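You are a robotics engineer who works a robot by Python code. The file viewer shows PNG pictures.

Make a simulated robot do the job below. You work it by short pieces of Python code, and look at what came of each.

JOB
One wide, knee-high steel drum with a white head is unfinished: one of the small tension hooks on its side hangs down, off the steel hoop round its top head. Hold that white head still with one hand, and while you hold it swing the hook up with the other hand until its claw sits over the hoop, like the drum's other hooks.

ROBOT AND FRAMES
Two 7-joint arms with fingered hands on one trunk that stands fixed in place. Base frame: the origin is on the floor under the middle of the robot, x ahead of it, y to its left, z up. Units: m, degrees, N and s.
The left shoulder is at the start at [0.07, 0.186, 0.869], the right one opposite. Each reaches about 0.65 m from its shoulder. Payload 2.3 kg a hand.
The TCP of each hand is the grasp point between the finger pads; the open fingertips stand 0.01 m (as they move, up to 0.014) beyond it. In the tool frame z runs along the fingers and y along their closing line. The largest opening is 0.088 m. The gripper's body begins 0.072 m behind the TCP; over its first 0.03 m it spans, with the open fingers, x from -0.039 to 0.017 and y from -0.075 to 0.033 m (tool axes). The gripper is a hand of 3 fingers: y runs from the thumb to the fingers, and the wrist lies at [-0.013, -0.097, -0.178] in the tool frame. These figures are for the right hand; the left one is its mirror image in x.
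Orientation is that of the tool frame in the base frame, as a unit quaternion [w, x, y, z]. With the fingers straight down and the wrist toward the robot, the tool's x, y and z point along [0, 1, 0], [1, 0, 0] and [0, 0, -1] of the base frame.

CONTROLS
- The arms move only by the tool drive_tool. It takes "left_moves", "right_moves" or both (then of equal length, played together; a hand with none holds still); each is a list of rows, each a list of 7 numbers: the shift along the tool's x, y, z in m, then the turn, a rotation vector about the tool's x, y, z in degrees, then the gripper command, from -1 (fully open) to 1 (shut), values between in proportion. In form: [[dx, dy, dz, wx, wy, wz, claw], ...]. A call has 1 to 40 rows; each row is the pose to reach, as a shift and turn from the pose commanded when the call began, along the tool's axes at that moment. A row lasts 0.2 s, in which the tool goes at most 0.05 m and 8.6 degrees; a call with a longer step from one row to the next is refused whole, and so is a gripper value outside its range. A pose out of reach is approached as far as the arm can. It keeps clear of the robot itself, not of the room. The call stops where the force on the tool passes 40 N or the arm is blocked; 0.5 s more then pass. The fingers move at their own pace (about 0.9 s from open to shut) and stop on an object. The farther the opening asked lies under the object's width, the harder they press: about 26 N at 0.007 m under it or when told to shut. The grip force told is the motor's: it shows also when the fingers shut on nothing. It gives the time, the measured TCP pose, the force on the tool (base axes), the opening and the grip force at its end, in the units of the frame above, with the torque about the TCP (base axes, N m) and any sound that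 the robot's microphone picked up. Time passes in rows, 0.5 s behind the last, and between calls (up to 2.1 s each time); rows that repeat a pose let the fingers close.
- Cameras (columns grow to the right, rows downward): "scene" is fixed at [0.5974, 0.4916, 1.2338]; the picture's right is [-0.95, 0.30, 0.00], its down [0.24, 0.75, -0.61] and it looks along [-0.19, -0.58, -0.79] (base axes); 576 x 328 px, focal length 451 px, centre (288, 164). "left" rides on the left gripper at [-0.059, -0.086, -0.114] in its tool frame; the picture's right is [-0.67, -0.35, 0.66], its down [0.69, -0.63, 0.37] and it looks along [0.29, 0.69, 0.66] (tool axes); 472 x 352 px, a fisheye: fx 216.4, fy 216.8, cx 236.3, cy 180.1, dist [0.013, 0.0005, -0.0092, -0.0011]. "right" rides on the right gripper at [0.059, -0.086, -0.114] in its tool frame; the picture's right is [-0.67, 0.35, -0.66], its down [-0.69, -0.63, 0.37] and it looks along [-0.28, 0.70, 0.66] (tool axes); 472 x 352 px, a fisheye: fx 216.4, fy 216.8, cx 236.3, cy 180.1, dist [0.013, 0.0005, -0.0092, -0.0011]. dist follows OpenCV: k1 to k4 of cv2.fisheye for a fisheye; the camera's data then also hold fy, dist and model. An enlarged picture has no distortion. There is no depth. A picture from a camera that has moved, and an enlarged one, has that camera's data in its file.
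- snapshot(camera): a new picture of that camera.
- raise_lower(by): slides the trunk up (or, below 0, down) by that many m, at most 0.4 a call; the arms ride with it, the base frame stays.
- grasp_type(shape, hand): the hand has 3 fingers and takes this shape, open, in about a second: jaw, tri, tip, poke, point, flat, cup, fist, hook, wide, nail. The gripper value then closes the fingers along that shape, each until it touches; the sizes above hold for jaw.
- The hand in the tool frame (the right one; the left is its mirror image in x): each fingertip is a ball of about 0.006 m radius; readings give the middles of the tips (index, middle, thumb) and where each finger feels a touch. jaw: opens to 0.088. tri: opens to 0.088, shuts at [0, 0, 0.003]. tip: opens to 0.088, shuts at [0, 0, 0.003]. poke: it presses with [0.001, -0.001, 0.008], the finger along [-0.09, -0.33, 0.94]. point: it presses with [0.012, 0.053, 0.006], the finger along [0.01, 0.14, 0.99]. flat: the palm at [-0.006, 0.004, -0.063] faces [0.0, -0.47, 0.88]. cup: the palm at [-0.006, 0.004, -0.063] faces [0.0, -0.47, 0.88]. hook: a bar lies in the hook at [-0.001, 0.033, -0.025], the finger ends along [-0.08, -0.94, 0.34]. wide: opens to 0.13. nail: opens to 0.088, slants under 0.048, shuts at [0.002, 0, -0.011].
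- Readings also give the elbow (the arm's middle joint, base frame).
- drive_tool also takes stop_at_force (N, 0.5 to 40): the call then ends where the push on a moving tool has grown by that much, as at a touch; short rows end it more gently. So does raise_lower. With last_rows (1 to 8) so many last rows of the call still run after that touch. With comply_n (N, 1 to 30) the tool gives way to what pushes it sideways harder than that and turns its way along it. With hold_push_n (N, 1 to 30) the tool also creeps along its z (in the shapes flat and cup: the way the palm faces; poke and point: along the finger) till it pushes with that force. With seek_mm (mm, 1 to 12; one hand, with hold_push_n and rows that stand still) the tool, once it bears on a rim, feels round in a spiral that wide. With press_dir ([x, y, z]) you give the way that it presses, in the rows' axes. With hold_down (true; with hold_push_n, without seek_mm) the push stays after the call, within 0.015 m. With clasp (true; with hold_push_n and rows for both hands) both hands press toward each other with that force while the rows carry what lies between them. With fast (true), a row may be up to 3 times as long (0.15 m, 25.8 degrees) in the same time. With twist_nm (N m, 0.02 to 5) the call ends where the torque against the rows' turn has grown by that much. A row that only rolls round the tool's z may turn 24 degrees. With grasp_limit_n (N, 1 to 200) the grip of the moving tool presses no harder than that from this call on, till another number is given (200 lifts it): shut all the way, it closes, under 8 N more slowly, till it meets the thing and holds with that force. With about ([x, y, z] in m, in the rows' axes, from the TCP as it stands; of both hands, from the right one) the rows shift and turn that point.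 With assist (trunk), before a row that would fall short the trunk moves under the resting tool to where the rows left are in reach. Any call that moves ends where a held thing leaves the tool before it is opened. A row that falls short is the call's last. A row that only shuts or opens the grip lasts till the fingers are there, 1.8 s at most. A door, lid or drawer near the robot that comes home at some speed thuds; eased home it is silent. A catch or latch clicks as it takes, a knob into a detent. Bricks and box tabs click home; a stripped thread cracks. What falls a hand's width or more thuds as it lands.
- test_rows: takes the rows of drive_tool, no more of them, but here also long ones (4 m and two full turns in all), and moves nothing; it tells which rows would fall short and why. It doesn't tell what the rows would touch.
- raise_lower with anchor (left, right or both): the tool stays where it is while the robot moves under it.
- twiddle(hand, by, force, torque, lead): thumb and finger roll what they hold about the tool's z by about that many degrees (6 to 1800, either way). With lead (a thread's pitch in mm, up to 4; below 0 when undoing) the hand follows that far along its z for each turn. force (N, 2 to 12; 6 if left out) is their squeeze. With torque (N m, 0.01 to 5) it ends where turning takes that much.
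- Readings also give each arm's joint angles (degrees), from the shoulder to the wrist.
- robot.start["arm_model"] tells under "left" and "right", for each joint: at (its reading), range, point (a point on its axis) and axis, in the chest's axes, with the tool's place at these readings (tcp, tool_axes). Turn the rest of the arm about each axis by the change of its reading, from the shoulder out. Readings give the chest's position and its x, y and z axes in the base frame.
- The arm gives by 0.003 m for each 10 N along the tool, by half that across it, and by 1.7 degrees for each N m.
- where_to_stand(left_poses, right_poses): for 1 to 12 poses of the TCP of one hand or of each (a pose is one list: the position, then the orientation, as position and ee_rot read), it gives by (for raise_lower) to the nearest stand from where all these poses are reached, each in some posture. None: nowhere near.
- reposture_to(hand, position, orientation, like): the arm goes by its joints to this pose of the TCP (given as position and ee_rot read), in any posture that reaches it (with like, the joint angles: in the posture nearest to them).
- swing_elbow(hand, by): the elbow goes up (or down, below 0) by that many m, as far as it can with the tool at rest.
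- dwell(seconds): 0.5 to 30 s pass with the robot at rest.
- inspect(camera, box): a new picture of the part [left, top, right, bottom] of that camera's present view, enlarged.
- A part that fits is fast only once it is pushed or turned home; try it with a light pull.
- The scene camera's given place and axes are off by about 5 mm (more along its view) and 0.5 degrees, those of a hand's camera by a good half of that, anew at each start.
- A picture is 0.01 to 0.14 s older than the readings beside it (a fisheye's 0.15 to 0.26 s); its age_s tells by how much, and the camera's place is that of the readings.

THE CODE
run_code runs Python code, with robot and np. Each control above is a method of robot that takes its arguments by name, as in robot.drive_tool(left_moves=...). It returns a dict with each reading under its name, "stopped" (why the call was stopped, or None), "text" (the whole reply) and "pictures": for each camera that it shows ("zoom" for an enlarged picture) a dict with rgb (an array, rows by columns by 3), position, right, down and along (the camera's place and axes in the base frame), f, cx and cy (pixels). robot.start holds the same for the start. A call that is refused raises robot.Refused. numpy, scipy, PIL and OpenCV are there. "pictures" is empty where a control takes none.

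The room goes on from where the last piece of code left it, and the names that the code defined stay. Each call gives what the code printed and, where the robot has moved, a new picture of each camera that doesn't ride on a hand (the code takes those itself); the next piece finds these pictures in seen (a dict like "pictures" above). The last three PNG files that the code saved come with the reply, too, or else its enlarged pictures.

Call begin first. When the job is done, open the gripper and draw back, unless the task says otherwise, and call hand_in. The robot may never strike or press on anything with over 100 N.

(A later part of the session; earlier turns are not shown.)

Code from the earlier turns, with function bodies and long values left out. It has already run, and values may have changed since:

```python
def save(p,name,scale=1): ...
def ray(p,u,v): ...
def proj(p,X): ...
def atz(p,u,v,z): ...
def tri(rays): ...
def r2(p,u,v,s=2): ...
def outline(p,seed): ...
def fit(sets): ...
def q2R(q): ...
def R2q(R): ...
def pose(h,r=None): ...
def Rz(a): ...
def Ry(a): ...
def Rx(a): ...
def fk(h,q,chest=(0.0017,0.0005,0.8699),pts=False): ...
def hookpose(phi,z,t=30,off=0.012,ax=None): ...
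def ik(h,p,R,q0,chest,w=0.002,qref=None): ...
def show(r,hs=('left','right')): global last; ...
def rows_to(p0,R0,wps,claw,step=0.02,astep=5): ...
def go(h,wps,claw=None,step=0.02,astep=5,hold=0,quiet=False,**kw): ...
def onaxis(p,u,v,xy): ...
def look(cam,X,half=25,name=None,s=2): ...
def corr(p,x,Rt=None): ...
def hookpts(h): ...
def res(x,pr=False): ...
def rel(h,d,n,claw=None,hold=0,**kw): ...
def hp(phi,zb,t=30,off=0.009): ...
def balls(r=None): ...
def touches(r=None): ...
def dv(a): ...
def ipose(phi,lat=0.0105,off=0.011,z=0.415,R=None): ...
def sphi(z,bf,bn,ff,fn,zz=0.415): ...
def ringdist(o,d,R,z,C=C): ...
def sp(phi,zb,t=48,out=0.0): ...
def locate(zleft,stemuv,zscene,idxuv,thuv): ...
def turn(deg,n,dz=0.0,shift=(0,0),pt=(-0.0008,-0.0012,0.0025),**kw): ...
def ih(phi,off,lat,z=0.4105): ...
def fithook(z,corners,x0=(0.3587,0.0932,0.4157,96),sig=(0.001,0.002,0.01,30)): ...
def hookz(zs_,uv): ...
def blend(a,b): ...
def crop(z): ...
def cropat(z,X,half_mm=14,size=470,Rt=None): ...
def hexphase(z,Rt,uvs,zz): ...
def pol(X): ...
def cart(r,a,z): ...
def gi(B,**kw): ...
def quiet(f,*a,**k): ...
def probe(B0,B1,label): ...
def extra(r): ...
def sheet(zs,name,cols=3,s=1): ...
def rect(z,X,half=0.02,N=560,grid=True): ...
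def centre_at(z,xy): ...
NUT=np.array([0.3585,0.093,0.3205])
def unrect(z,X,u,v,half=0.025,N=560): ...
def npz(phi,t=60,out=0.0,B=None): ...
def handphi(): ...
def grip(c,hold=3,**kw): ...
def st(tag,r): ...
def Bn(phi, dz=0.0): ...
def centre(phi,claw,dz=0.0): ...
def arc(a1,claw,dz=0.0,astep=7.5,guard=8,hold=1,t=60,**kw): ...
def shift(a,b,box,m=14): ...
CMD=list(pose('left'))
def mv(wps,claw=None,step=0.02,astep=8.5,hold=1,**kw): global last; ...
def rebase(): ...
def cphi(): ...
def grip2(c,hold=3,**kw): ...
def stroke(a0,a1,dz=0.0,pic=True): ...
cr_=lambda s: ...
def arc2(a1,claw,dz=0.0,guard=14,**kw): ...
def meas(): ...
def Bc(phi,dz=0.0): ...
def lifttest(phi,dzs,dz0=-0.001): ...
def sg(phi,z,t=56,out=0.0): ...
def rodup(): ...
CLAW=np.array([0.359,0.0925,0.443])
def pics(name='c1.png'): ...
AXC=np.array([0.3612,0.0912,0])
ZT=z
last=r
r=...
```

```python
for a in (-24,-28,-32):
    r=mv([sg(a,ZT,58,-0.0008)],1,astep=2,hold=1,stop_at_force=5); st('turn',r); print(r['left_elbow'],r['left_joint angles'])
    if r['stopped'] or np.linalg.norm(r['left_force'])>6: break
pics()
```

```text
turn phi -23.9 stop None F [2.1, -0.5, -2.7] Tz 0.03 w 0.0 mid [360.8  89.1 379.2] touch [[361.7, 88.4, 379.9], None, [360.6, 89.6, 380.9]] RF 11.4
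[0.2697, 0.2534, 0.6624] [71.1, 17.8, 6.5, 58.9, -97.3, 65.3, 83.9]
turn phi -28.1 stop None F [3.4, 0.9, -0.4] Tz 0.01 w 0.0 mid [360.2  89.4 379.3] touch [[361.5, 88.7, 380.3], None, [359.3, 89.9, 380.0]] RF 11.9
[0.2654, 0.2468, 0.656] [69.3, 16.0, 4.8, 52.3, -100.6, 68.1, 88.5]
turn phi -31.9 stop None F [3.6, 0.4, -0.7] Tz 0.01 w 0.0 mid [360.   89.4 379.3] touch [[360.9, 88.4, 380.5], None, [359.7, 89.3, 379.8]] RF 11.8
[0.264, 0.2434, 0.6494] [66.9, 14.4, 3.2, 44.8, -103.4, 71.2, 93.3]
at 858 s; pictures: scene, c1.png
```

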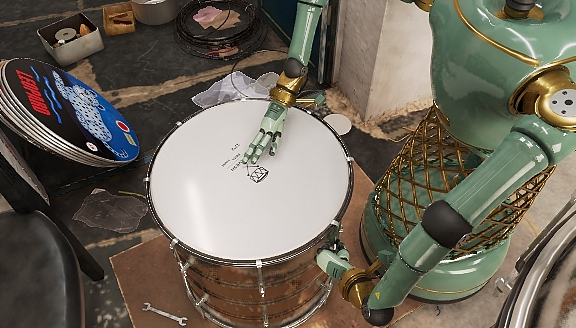

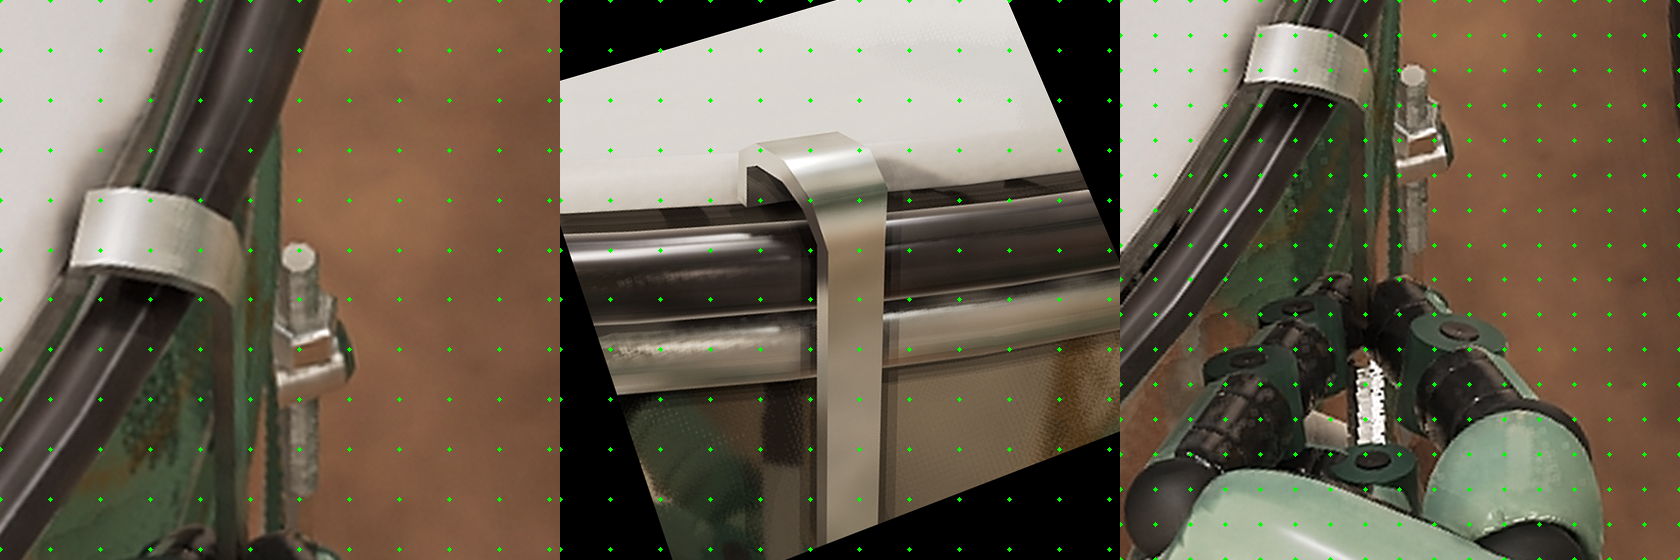

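```python
for a in (-35,-38,-41,-43):
    rows=rows_to(CMD[0],CMD[1],[sg(a,ZT,58,-0.0008)],1,0.02,1.6)
    tt=robot.test_rows(left_moves=rows)['text']
    if not tt.startswith('every'): print(a,tt); break
    r=mv([sg(a,ZT,58,-0.0008)],1,astep=1.6,hold=1,stop_at_force=5); st('turn',r); print(r['left_elbow'],r['left_joint angles'],r['left_wrist_torque'])
    if r['stopped'] or np.linalg.norm(r['left_force'])>6: break
pics()
```

```text
turn phi -35.1 stop None F [1.8, -1.9, -2.4] Tz 0.0 w 0.0 mid [360.1  89.7 379.8] touch [[361.8, 88.5, 380.7], None, [359.5, 90.1, 379.9]] RF 13.0
[0.2609, 0.2361, 0.6423] [64.8, 13.4, 2.0, 38.4, -105.4, 73.9, 96.9] [0.0, -0.03, 0.0]
turn phi -38.0 stop None F [3.0, -1.9, -0.2] Tz 0.0 w 0.0 mid [360.1  89.8 379.1] touch [[361.5, 88.7, 380.1], None, [359.2, 90.8, 379.8]] RF 12.2
[0.2539, 0.2333, 0.6261] [60.6, 12.3, 0.9, 28.1, -107.0, 77.2, 102.4] [0.01, 0.01, 0.0]
STOP stopped in row 3 (left hand): the force on the tool changed by as much as was asked; the commanded pose now lies on the row's line, as far along as the tool got
  >> ["stopped in row 3 (left hand): the force on the tool changed by as much as was asked; the commanded pose now lies on the row's line, as far along as the tool got"]
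turn phi -39.1 stop stopped in row 3 (left hand): the force on the tool changed by as much as was asked; the commanded pose now lies on the row's line, as far along as the tool got F [0.1, -1.5, -1.5] Tz 0.11 w 0.0 mid [359.4  90.6 377.5] touch [[360.1, 89.3, 378.9], None, [358.2, 90.9, 378.1]] RF 12.3
  >> ["stopped in row 3 (left hand): the force on the tool changed by as much as was asked; the commanded pose now lies on the row's line, as far along as the tool got"]
[0.2458, 0.2309, 0.6158] [57.5, 11.8, -0.5, 21.4, -106.4, 79.5, 105.6] [-0.07, -0.01, 0.11]
at 861 s; pictures: scene, c1.png
```

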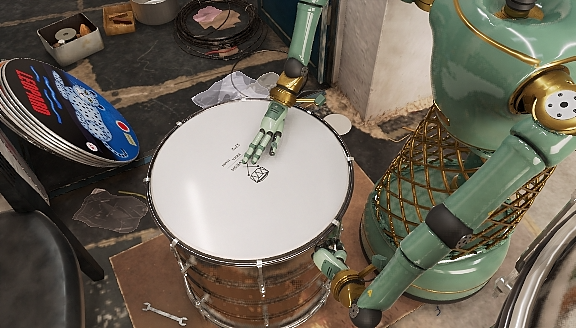

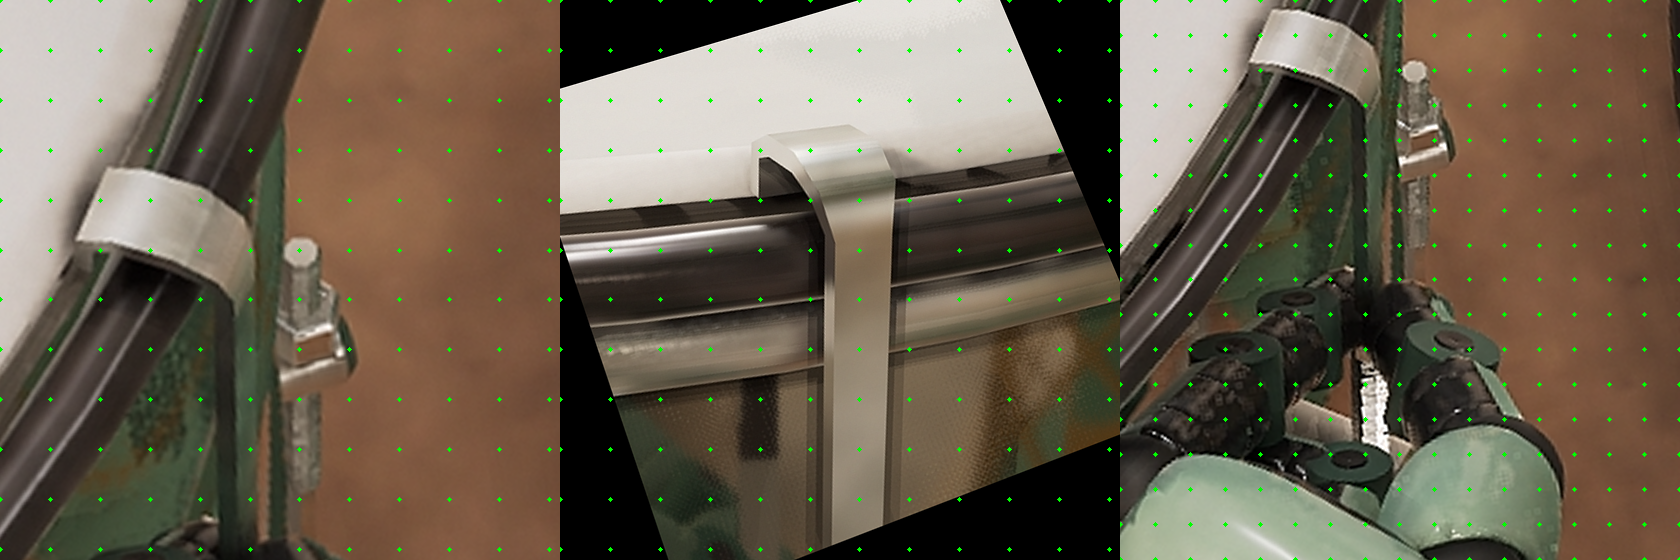

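```python
c_=CMD[0]+CMD[1]@np.array([-0.0005,0,0.0027]); print(c_,cphi())
for t_,a_ in ((58,-38.5),(56,-38.5),(54,-38.5),(54,-42),(52,-42)):
    pp,RR=npz(a_,t=t_,B=np.array([0.3604,0.0902,0.3715]))
    print(t_,a_,robot.test_rows(left_moves=rows_to(CMD[0],CMD[1],[(pp,RR)],1,0.002,1.5))['text'][:250])
```

```text
[0.3599 0.0904 0.3779] -39.14029342090269
58 -38.5 every row is in reach
left fingertips at the last pose, as now bent (base frame): [[0.363, 0.086, 0.372], [0.391, 0.128, 0.394], [0.358, 0.094, 0.372]]
56 -38.5 every row is in reach
left fingertips at the last pose, as now bent (base frame): [[0.363, 0.086, 0.372], [0.39, 0.128, 0.396], [0.358, 0.094, 0.372]]
54 -38.5 every row is in reach
left fingertips at the last pose, as now bent (base frame): [[0.363, 0.086, 0.372], [0.39, 0.127, 0.397], [0.358, 0.094, 0.372]]
54 -42 every row is in reach
left fingertips at the last pose, as now bent (base frame): [[0.363, 0.086, 0.372], [0.392, 0.125, 0.397], [0.358, 0.094, 0.372]]
52 -42 every row is in reach
left fingertips at the last pose, as now bent (base frame): [[0.363, 0.086, 0.372], [0.391, 0.124, 0.399], [0.358, 0.094, 0.372]]
at 861 s; pictures: scene
```

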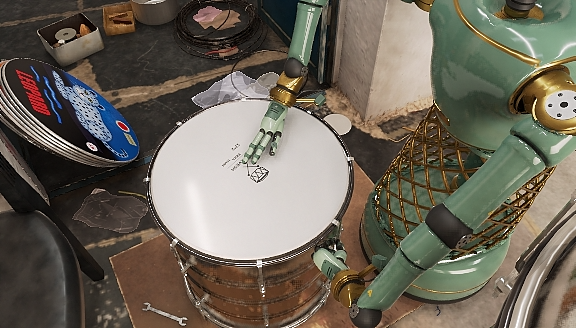

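```python
BX=np.array([0.3603,0.0903,0])
r=mv([npz(-38.5,t=57,B=BX+[0,0,0.3748])],1,step=0.001,astep=1,hold=2,stop_at_force=6); st('low',r); print(r['left_wrist_torque'],r['left_joint angles'])
pics()
z=robot.inspect(camera='scene',box=[295,215,375,295])['pictures']['zoom']; save(z,'c2.png',2)
p=robot.snapshot(camera='left')['pictures']['left']; save(p,'a0.png',2)
```

```text
STOP stopped in row 5 (left hand): the force on the tool changed by as much as was asked; the commanded pose now lies on the row's line, as far along as the tool got
  >> ["stopped in row 5 (left hand): the force on the tool changed by as much as was asked; the commanded pose now lies on the row's line, as far along as the tool got"]
low phi -38.5 stop stopped in row 5 (left hand): the force on the tool changed by as much as was asked; the commanded pose now lies on the row's line, as far along as the tool got F [-2.5, -0.9, -0.5] Tz -0.02 w 0.0 mid [360.5  89.9 376.6] touch [[361.3, 88.4, 376.8], None, [359.1, 89.7, 377.3]] RF 11.6
  >> ["stopped in row 5 (left hand): the force on the tool changed by as much as was asked; the commanded pose now lies on the row's line, as far along as the tool got"]
[0.0, -0.02, -0.02] [59.2, 11.7, -0.5, 25.3, -106.0, 77.6, 103.2]
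at 863 s; pictures: scene, c1.png, c2.png, a0.png
```

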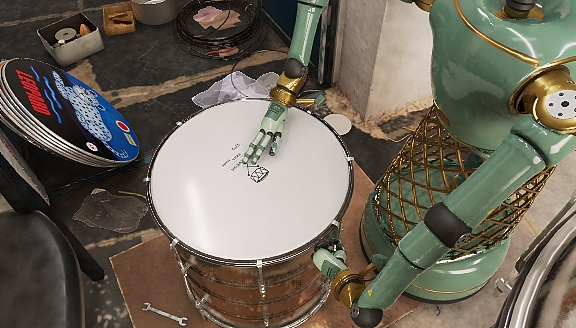

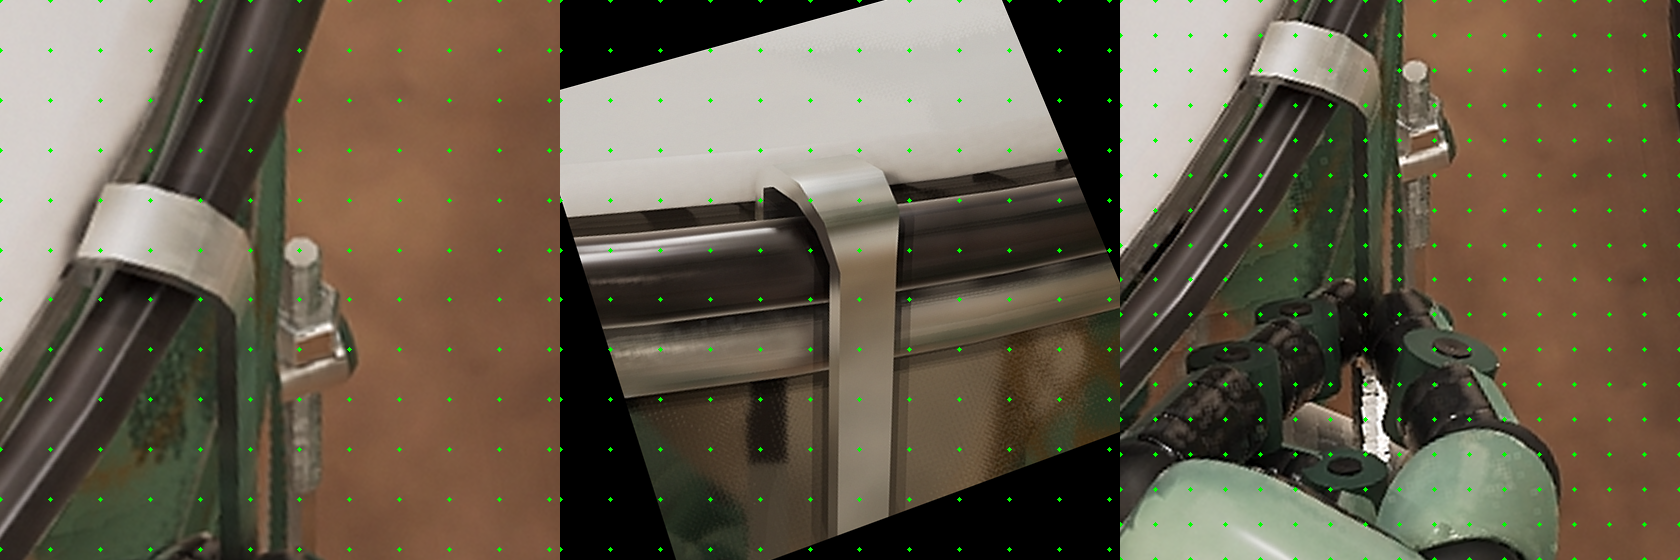

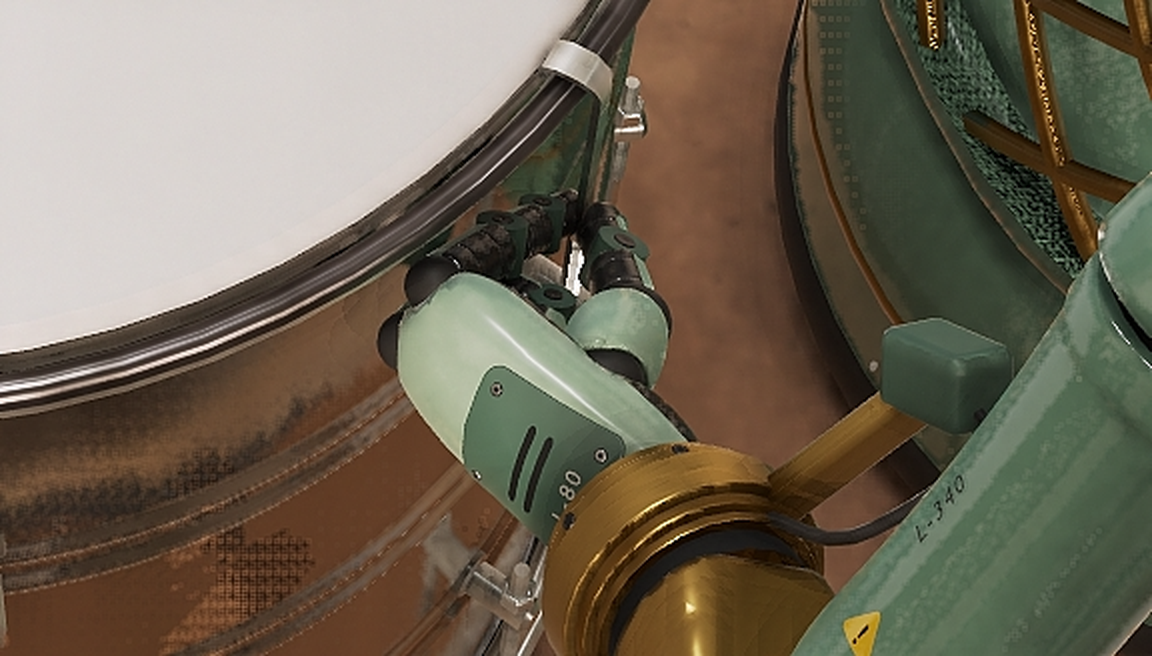

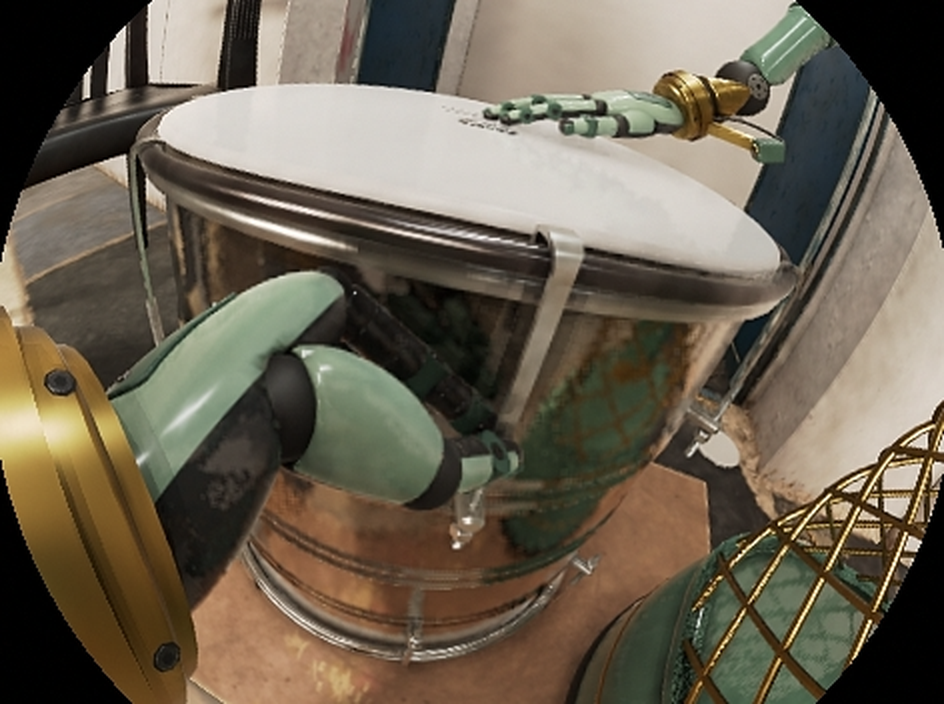

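```python
c_=CMD[0]+CMD[1]@np.array([-0.0005,0,0.0027]); print(c_)
for dz in (0.002,0.0035,0.005):
    r=mv([npz(-38.5,t=56.5,B=c_+[-0.0004,0,-dz])],1,step=0.0007,astep=1,hold=2); st('low',r); print(r['left_wrist_torque'],r['left_joint angles'])
    if r['stopped'] or r['left_force'][2]>1.5 or np.linalg.norm(r['left_force'])>7: break
pics()
```

```text
[0.3612 0.0888 0.3766]
low phi -38.5 stop None F [-1.0, -1.7, -1.0] Tz 0.01 w 0.0 mid [359.8  90.5 375.7] touch [[359.8, 89.4, 375.8], None, [358.6, 90.8, 375.7]] RF 12.7
[0.02, -0.02, 0.01] [60.0, 11.6, -0.7, 26.9, -105.9, 76.9, 102.1]
low phi -38.5 stop None F [0.1, -3.6, 0.9] Tz 0.0 w 0.0 mid [359.3  90.4 372.7] touch [[359.7, 88.4, 372.3], None, [357.7, 90.8, 373.1]] RF 13.6
[-0.04, 0.04, 0.0] [58.0, 11.6, -0.7, 23.3, -105.9, 77.5, 103.8]
low phi -38.5 stop None F [-1.5, -3.1, 4.2] Tz 0.03 w 0.0 mid [359.6  90.5 371.8] touch [[360.6, 89.4, 371.8], None, [358.6, 90.0, 372.3]] RF 10.8
[-0.03, 0.03, 0.03] [56.7, 11.5, -0.7, 20.7, -105.8, 78.0, 105.1]
at 867 s; pictures: scene, c1.png
```

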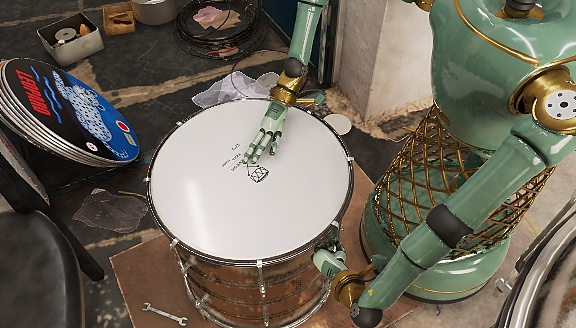

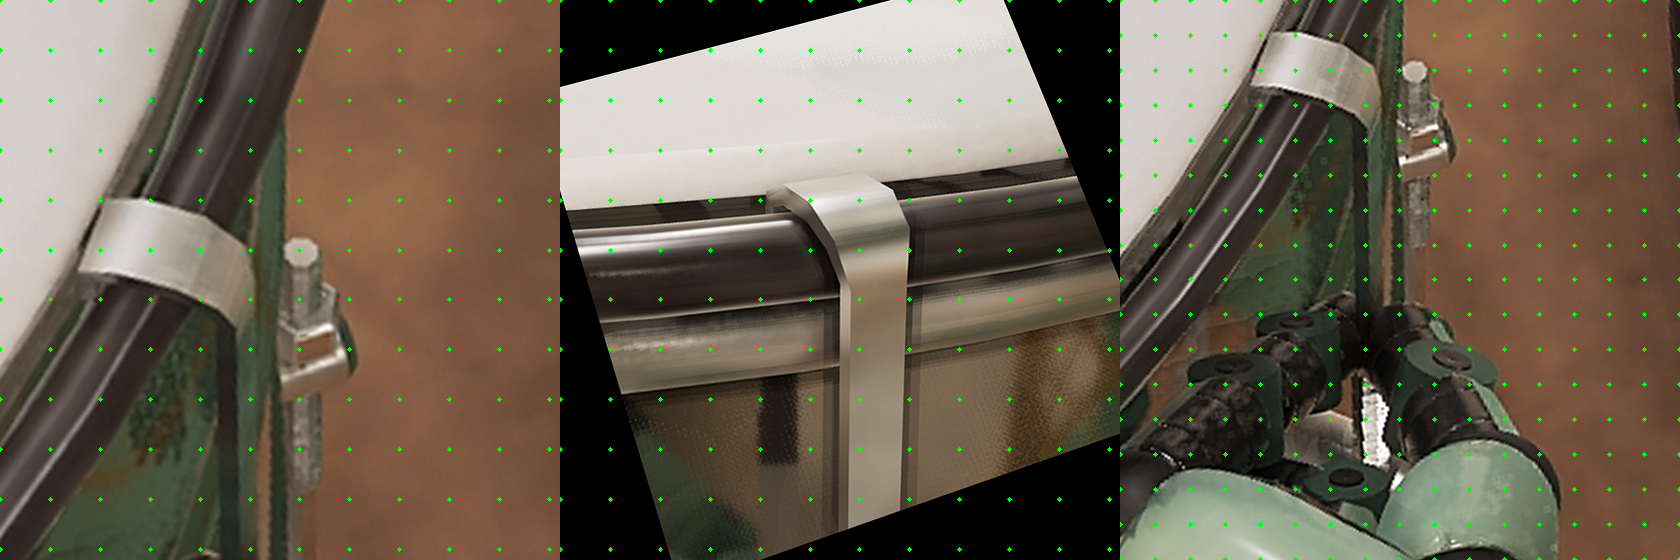

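```python
c2=c_+[-0.0004,-0.0003,-0.004]
r=mv([npz(-38,t=56.5,B=c2)],1,step=0.0007,astep=1,hold=1)
r=grip2(0.8); st('open',r); print(r['left_fingertips'],r['left_wrist_torque'])
path=[npz(-32,t=56.5,B=c2),npz(-26,t=56.5,B=c2,out=0.003),npz(-22,t=56.5,B=c2+[0,0,0.002],out=0.009),npz(-16,t=56.5,B=c2+[0,0,0.003],out=0.016),npz(-5,t=56.5,B=c2+[0,0,0.003],out=0.022),npz(10,t=56.5,B=c2+[0,0,0.003],out=0.026)]
print(robot.test_rows(left_moves=rows_to(CMD[0],CMD[1],path,0.8,0.003,3))['text'])
pics()
```

```text
STOP None
  >> ['left hand out of reach, approached as far as the arm can: row 4 (row 4: the arm is stretched; short by 0.004 m and 0.0 degrees)']
open phi -36.9 stop None F [0.0, 2.2, -0.4] Tz 0.02 w 0.0077 mid [355.8  87.4 375. ] touch [[382.0, 82.4, 386.2], [396.9, 91.0, 386.4], None] RF 12.2
  >> ['left hand out of reach, approached as far as the arm can: row 4 (row 4: the arm is stretched; short by 0.004 m and 0.0 degrees)']
[[-0.0014, 0.0099, 0.0039], [0.0088, -0.0035, -0.0405], [0.0007, -0.0108, 0.0038]] [-0.01, 0.01, 0.02]
every row is in reach
left fingertips at the last pose, as now bent (base frame): [[0.371, 0.116, 0.371], [0.352, 0.156, 0.387], [0.35, 0.114, 0.371]]
at 872 s; pictures: scene, c1.png
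```

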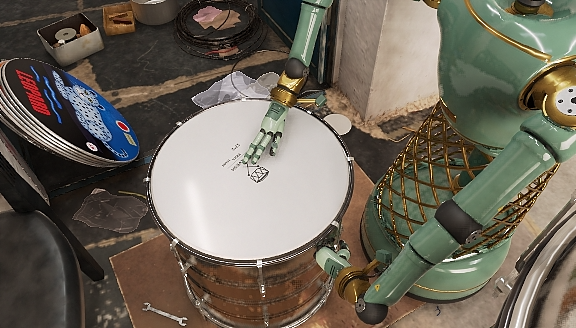

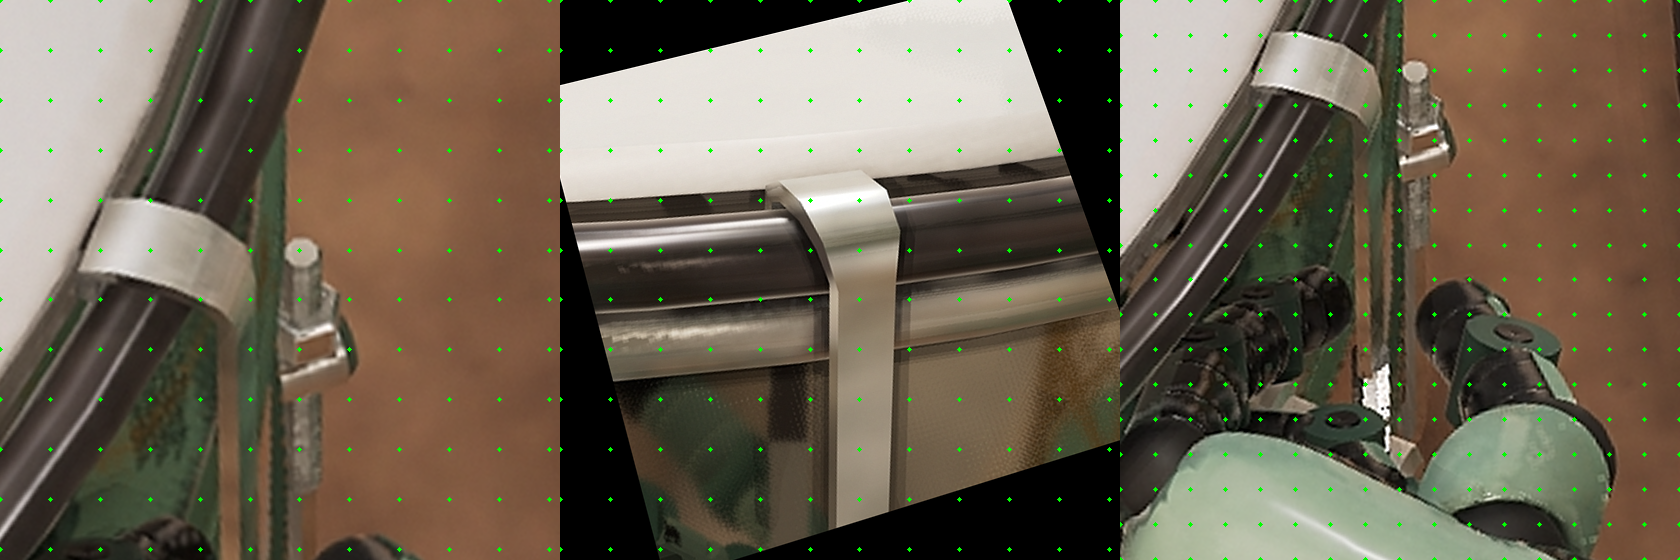

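```python
c3=np.array([0.3585,0.0890,0.3745])
path=[npz(-31,t=56.5,B=c3),npz(-25,t=56.5,B=c3,out=0.003),npz(-20,t=56.5,B=c3,out=0.009)]
r=mv(path,0.8,step=0.002,astep=2,hold=1,stop_at_force=8); st('a',r)
if not r['stopped']:
    path=[npz(-14,t=56.5,B=c3,out=0.016),npz(-3,t=56.5,B=c3,out=0.023),npz(15,t=56.5,B=c3,out=0.028)]
    r=mv(path,0.8,step=0.003,astep=4,hold=1,stop_at_force=8); st('b',r); print(r['left_elbow'])
pics()
```

```text
a phi -20.9 stop None F [0.0, -0.8, 0.6] Tz -0.02 w 0.0082 mid [365.   98.1 368.3] touch [None, None, None] RF 11.5
b phi 13.8 stop None F [0.7, 0.2, 0.0] Tz -0.01 w 0.0082 mid [357.1 118.6 367.8] touch [None, None, None] RF 10.8
[0.2493, 0.2973, 0.662]
at 877 s; pictures: scene, c1.png
```

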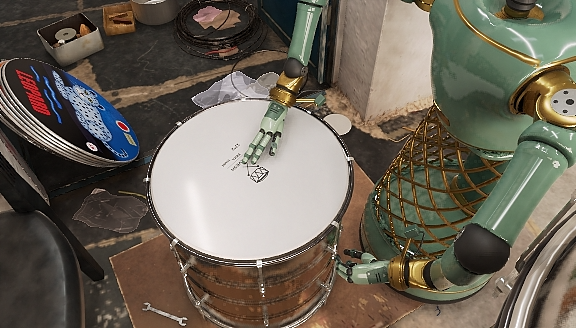

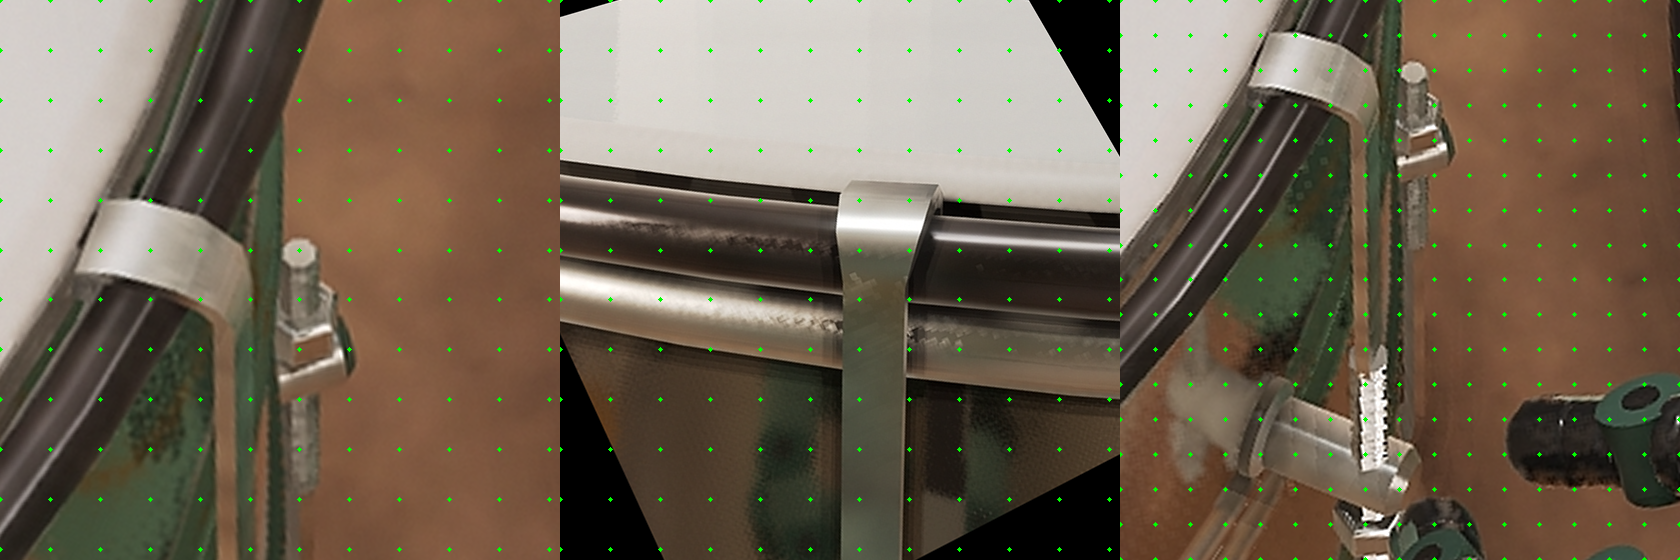

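```python
rebase()
for k in range(4):
    r=mv([npz(20+4*k,t=54,B=AXC+[0,0,0.372+0.003*k],out=0.032)],0.5,step=0.006,astep=4)
rebase()
r=mv([npz(34,t=45,B=AXC+[0,0,0.464],out=0.032)],0.5,step=0.012,stop_at_force=8); st('up',r); print(r['left_elbow'])
r=mv([npz(34,t=45,B=AXC+[0,0,0.458],out=-0.0095)],0.5,step=0.006,stop_at_force=6); st('over',r); print(r['left_elbow'],balls())
pics()
```

```text
rebase 2 [ 4.7  2.5 -5.3] [-1.09  0.64 -1.04] sd [0.9 1.  0.3]
rebase 4 [ 0.2 -0.   0.6] [-0.1  -0.24  0.02] sd [1.  0.8 0.5]
up phi 33.7 stop None F [0.1, 0.7, 0.4] Tz 0.01 w 0.0198 mid [343.6 117.7 463.4] touch [None, None, None] RF 12.2
[0.2544, 0.3191, 0.7263]
over phi 33.7 stop None F [0.5, -0.2, 0.6] Tz 0.03 w 0.0198 mid [367.   81.2 457.5] touch [None, None, None] RF 11.7
[0.2729, 0.2863, 0.7172] (array([0.3811, 0.0903, 0.4566]), array([0.3529, 0.0721, 0.4584]))
at 887 s; pictures: scene, c1.png
```

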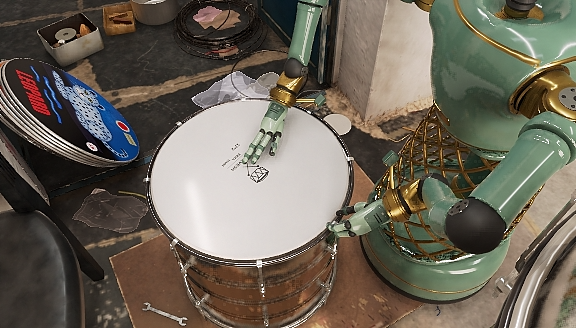

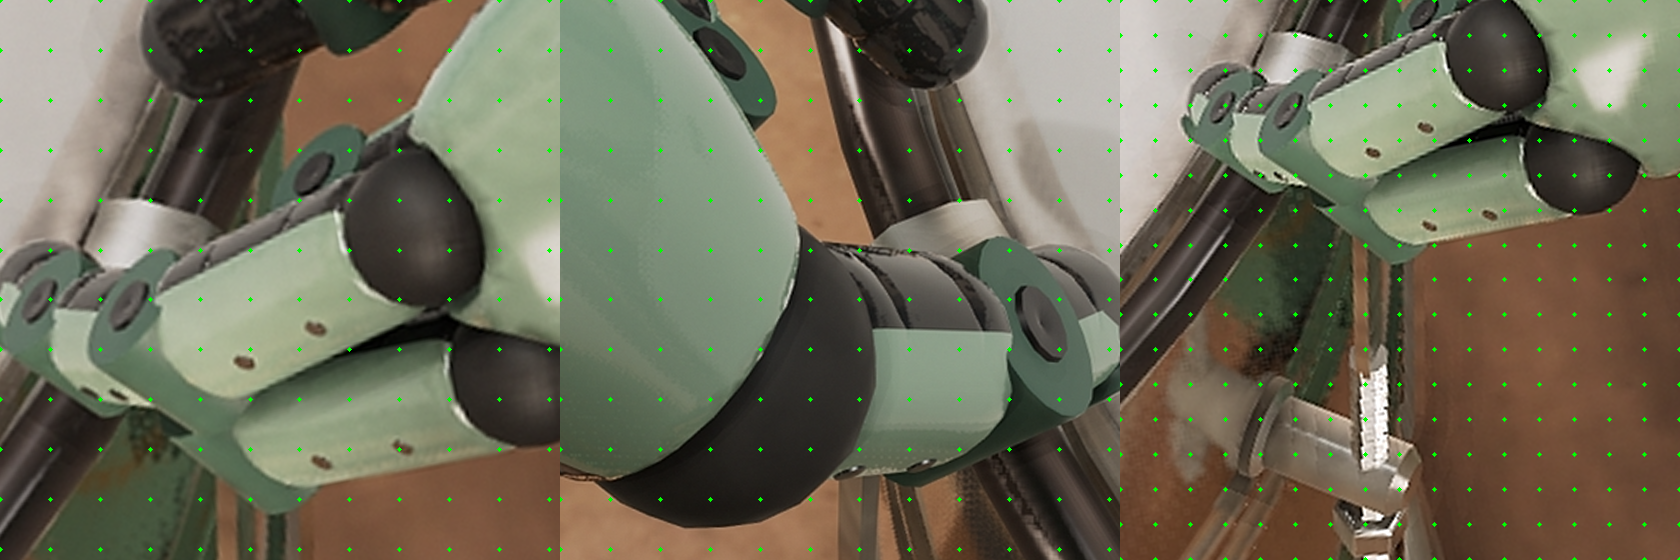

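```python
r=grip2(0.15); print(r['left_fingertips'])
tI=np.array(r['left_fingertips'][0]); RI=CMD[1].copy()
def ip(lat,inw,z): return (AXC+lat*dv(35)+inw*dv(-55)+[0,0,z]-RI@tI,RI)
r=mv([ip(0.016,0.008,0.456)],step=0.003,stop_at_force=6); st('a',r); print(balls())
for z in np.arange(0.4545,0.446,-0.001):
    r=mv([ip(0.016,0.008,z)],step=0.001,hold=1)
    t=touches(r); print(round(z,4),r['left_force'],t)
    if any(x is not None for x in t) or r['left_force'][2]>2: break
ZI=z
pics()
```

```text
[[0.0002, 0.025, 0.0035], [0.0072, -0.0032, -0.04], [-0.0005, -0.0258, 0.0037]]
a phi 33.7 stop None F [-0.7, 0.1, -0.3] Tz 0.0 w 0.0348 mid [357.   78.3 456.7] touch [None, None, None] RF 11.0
(array([0.378 , 0.0926, 0.4563]), array([0.3361, 0.0639, 0.457 ]))
0.4545 [-0.8, 0.1, -0.1] [None, None, None]
0.4535 [-0.3, 0.5, 0.7] [None, None, None]
0.4525 [-0.3, 0.1, -0.1] [None, None, None]
0.4515 [-0.2, 0.4, 0.3] [None, None, None]
0.4505 [0.4, -0.9, 1.0] [None, None, None]
0.4495 [-0.5, 0.1, 0.2] [None, None, None]
0.4485 [0.6, -1.1, 3.0] [array([0.3802, 0.0909, 0.4436]), None, None]
at 896 s; pictures: scene, c1.png
```

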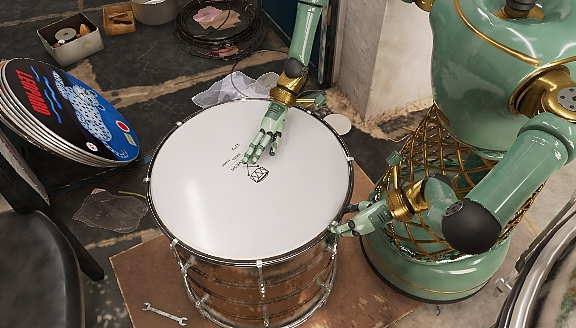

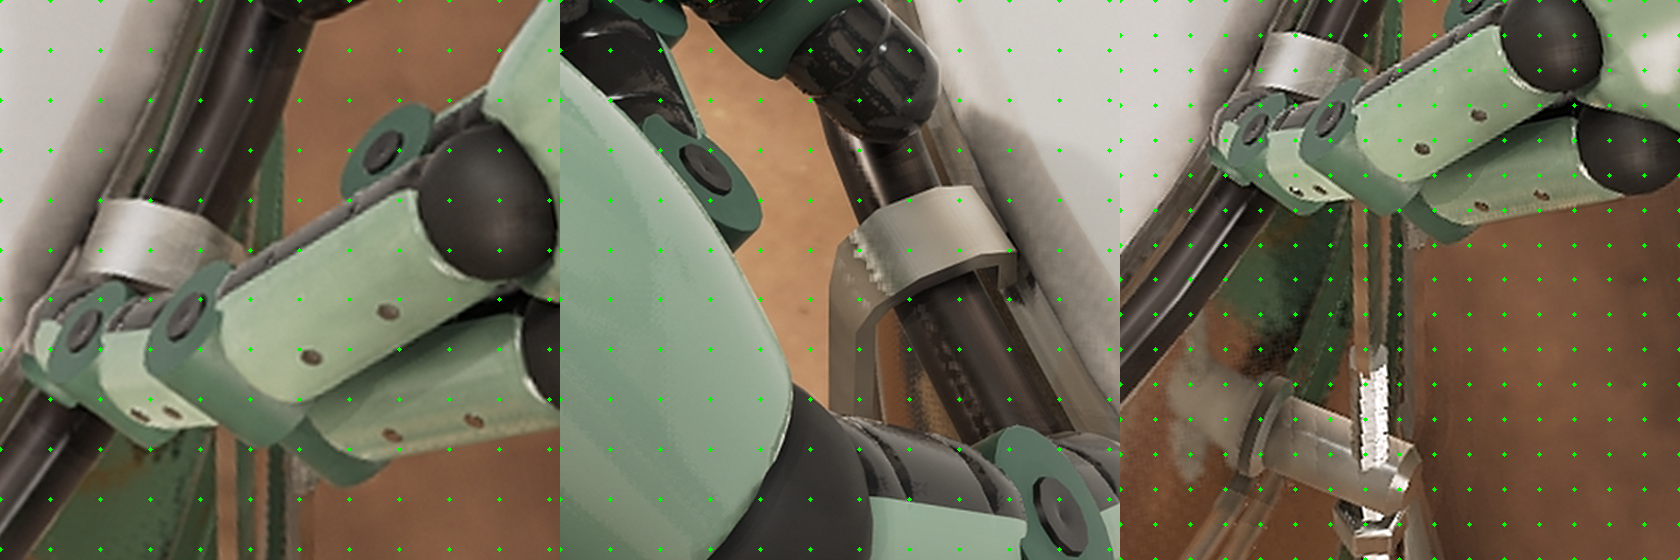

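```python
def clawimg():
    _,za_=look('scene',CLAW,20); return rect(za_,CLAW,0.028,grid=False)
r=mv([ip(0.016,0.008,0.4496)],step=0.001,hold=1)
C0=clawimg(); seq=[C0]
for lat in list(np.arange(0.013,0.0045,-0.0005)):
    r=mv([ip(lat,0.008,0.4496)],step=0.001,hold=1)
    c1=clawimg(); a=shift(C0,c1,(92,185,160,225),22); b=shift(C0,c1,(260,230,330,262),8)
    t=touches(r); print(round(lat,4),r['left_force'],[x is not None for x in t],a,b)
    if a[1]<-9 or np.linalg.norm(r['left_force'])>3.5: break
LAT=lat
pics()
```

```text
0.013 [-0.1, 0.2, 0.0] [False, False, False] (0.1, -0.1, 1.0) (-0.8, -3.9, 0.94)
0.0125 [0.9, 0.5, 1.4] [True, False, False] (0.1, -0.1, 1.0) (-5.0, -8.0, 0.91)
0.012 [0.4, 1.0, 3.8] [True, False, False] (0.2, -0.0, 1.0) (-8.0, -8.0, 0.54)
at 900 s; pictures: scene, c1.png
```

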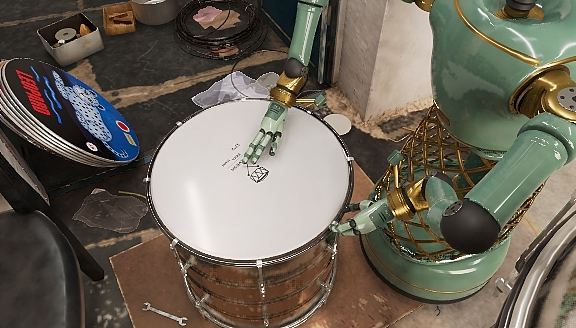

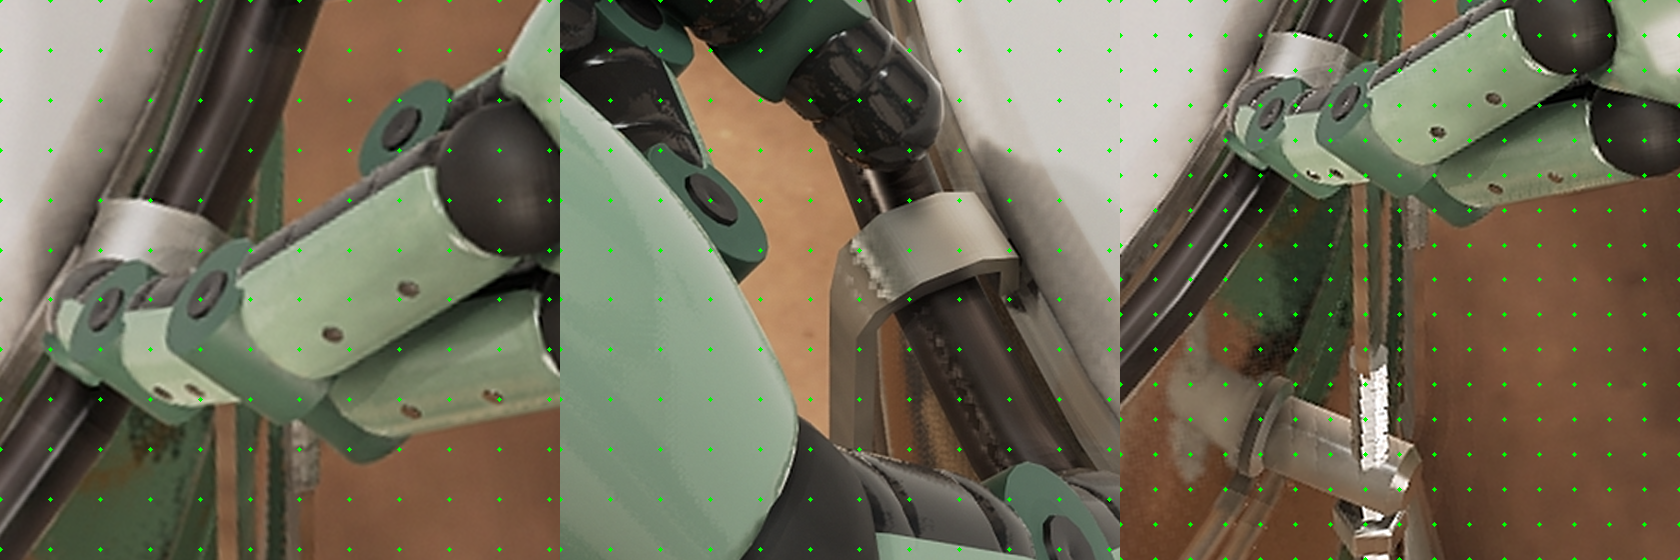

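```python
zi=0.4503
for lat in list(np.arange(0.0115,0.004,-0.0005)):
    r=mv([ip(lat,0.008,zi)],step=0.001,hold=1)
    c1=clawimg(); a=shift(C0,c1,(92,185,160,222),22)
    t=touches(r); print(round(lat,4),round(zi,4),r['left_force'],None if t[0] is None else np.round(t[0]-balls(r)[0],4),a)
    if a[1]<-9 or np.linalg.norm(r['left_force'])>4: break
LAT=lat
pics()
```

```text
0.0115 0.4503 [0.4, 0.2, 0.5] None (0.2, -0.2, 1.0)
0.011 0.4503 [0.0, 0.4, -0.3] None (0.2, -0.3, 0.99)
0.0105 0.4503 [-1.2, -0.7, -0.3] None (0.2, -0.2, 0.99)
0.01 0.4503 [1.0, -0.8, 1.0] None (0.3, -0.3, 0.99)
0.0095 0.4503 [0.5, -0.7, -0.2] None (0.3, -0.3, 0.99)
0.009 0.4503 [-0.2, -0.1, 0.7] [ 0.0017  0.0004 -0.0081] (0.3, -0.3, 0.99)
0.0085 0.4503 [-0.8, 1.3, 2.7] [ 0.0023 -0.0002 -0.0074] (0.2, -0.0, 0.99)
0.008 0.4503 [-0.3, -0.3, 0.9] [ 0.0027  0.0008 -0.0068] (0.2, -0.2, 0.99)
0.0075 0.4503 [-1.4, -0.2, 3.1] [ 0.0027  0.0005 -0.0069] (0.2, -0.1, 0.99)
0.007 0.4503 [-1.3, 0.5, 2.2] [ 0.0027  0.0013 -0.0069] (0.1, -0.1, 0.99)
0.0065 0.4503 [-0.4, 0.4, 0.3] [ 0.0027  0.0004 -0.0069] (0.2, -0.2, 0.99)
0.006 0.4503 [-0.1, 0.8, 1.1] [-0.0003  0.     -0.0054] (0.1, -1.0, 0.96)
0.0055 0.4503 [1.0, 0.4, 0.9] [-0.0001  0.0003 -0.0047] (0.3, -1.7, 0.55)
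0.005 0.4503 [-0.7, 0.2, 2.3] [ 0.0001 -0.0007 -0.0054] (-0.3, -1.8, 0.6)
0.0045 0.4503 [-0.8, 0.0, -0.4] None (22.0, -6.0, 0.55)
at 910 s; pictures: scene, c1.png
```

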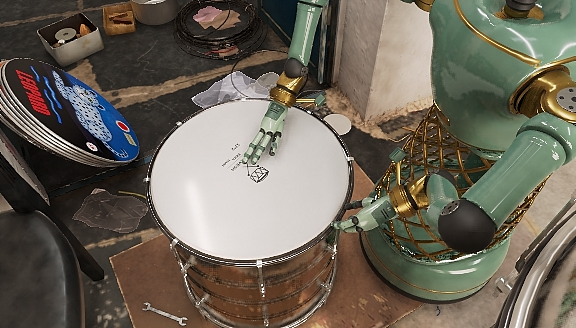

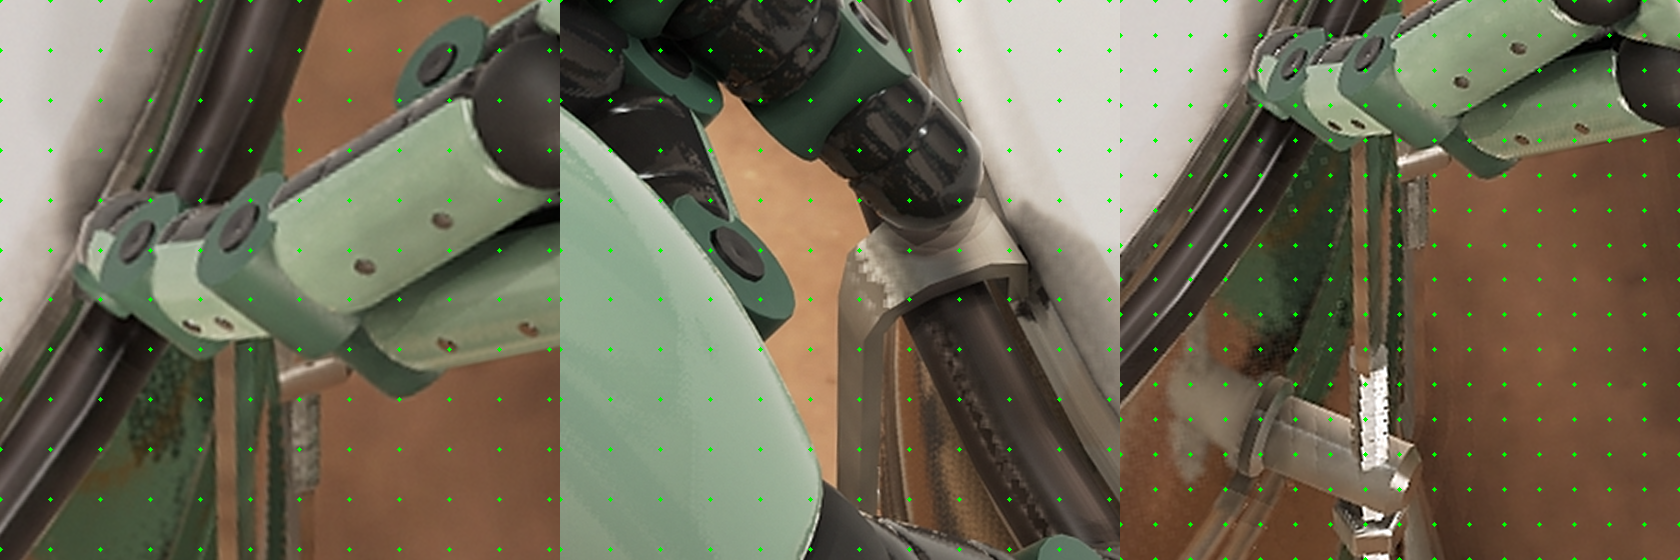

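```python
r=mv([ip(LAT,0.008,0.455)],step=0.002); r=mv([ip(0.022,0.004,0.455)],step=0.004,hold=2)
c1=clawimg(); print(shift(C0,c1,(92,185,160,222),22))
def clawzoom(name='c2.png'):
    _,za_=look('scene',CLAW+[0.004,-0.006,0],9); _,zp=look('scene',NUT+[0.004,-0.006,0.012],12); _,zb_=look('left',CLAW+[0.004,-0.006,0],25)
    sheet([rect(za_,CLAW+[0.004,-0.006,0],0.016,grid=False),rect(zp,NUT+[0.004,-0.006,0.012],0.02,grid=False),rect(zb_,CLAW+[0.004,-0.006,0],0.016,grid=False)],name,3)
    return za_,zp,zb_
zz=clawzoom()
```

```text
(0.3, -0.8, 1.0)
at 913 s; pictures: scene, c2.png
```

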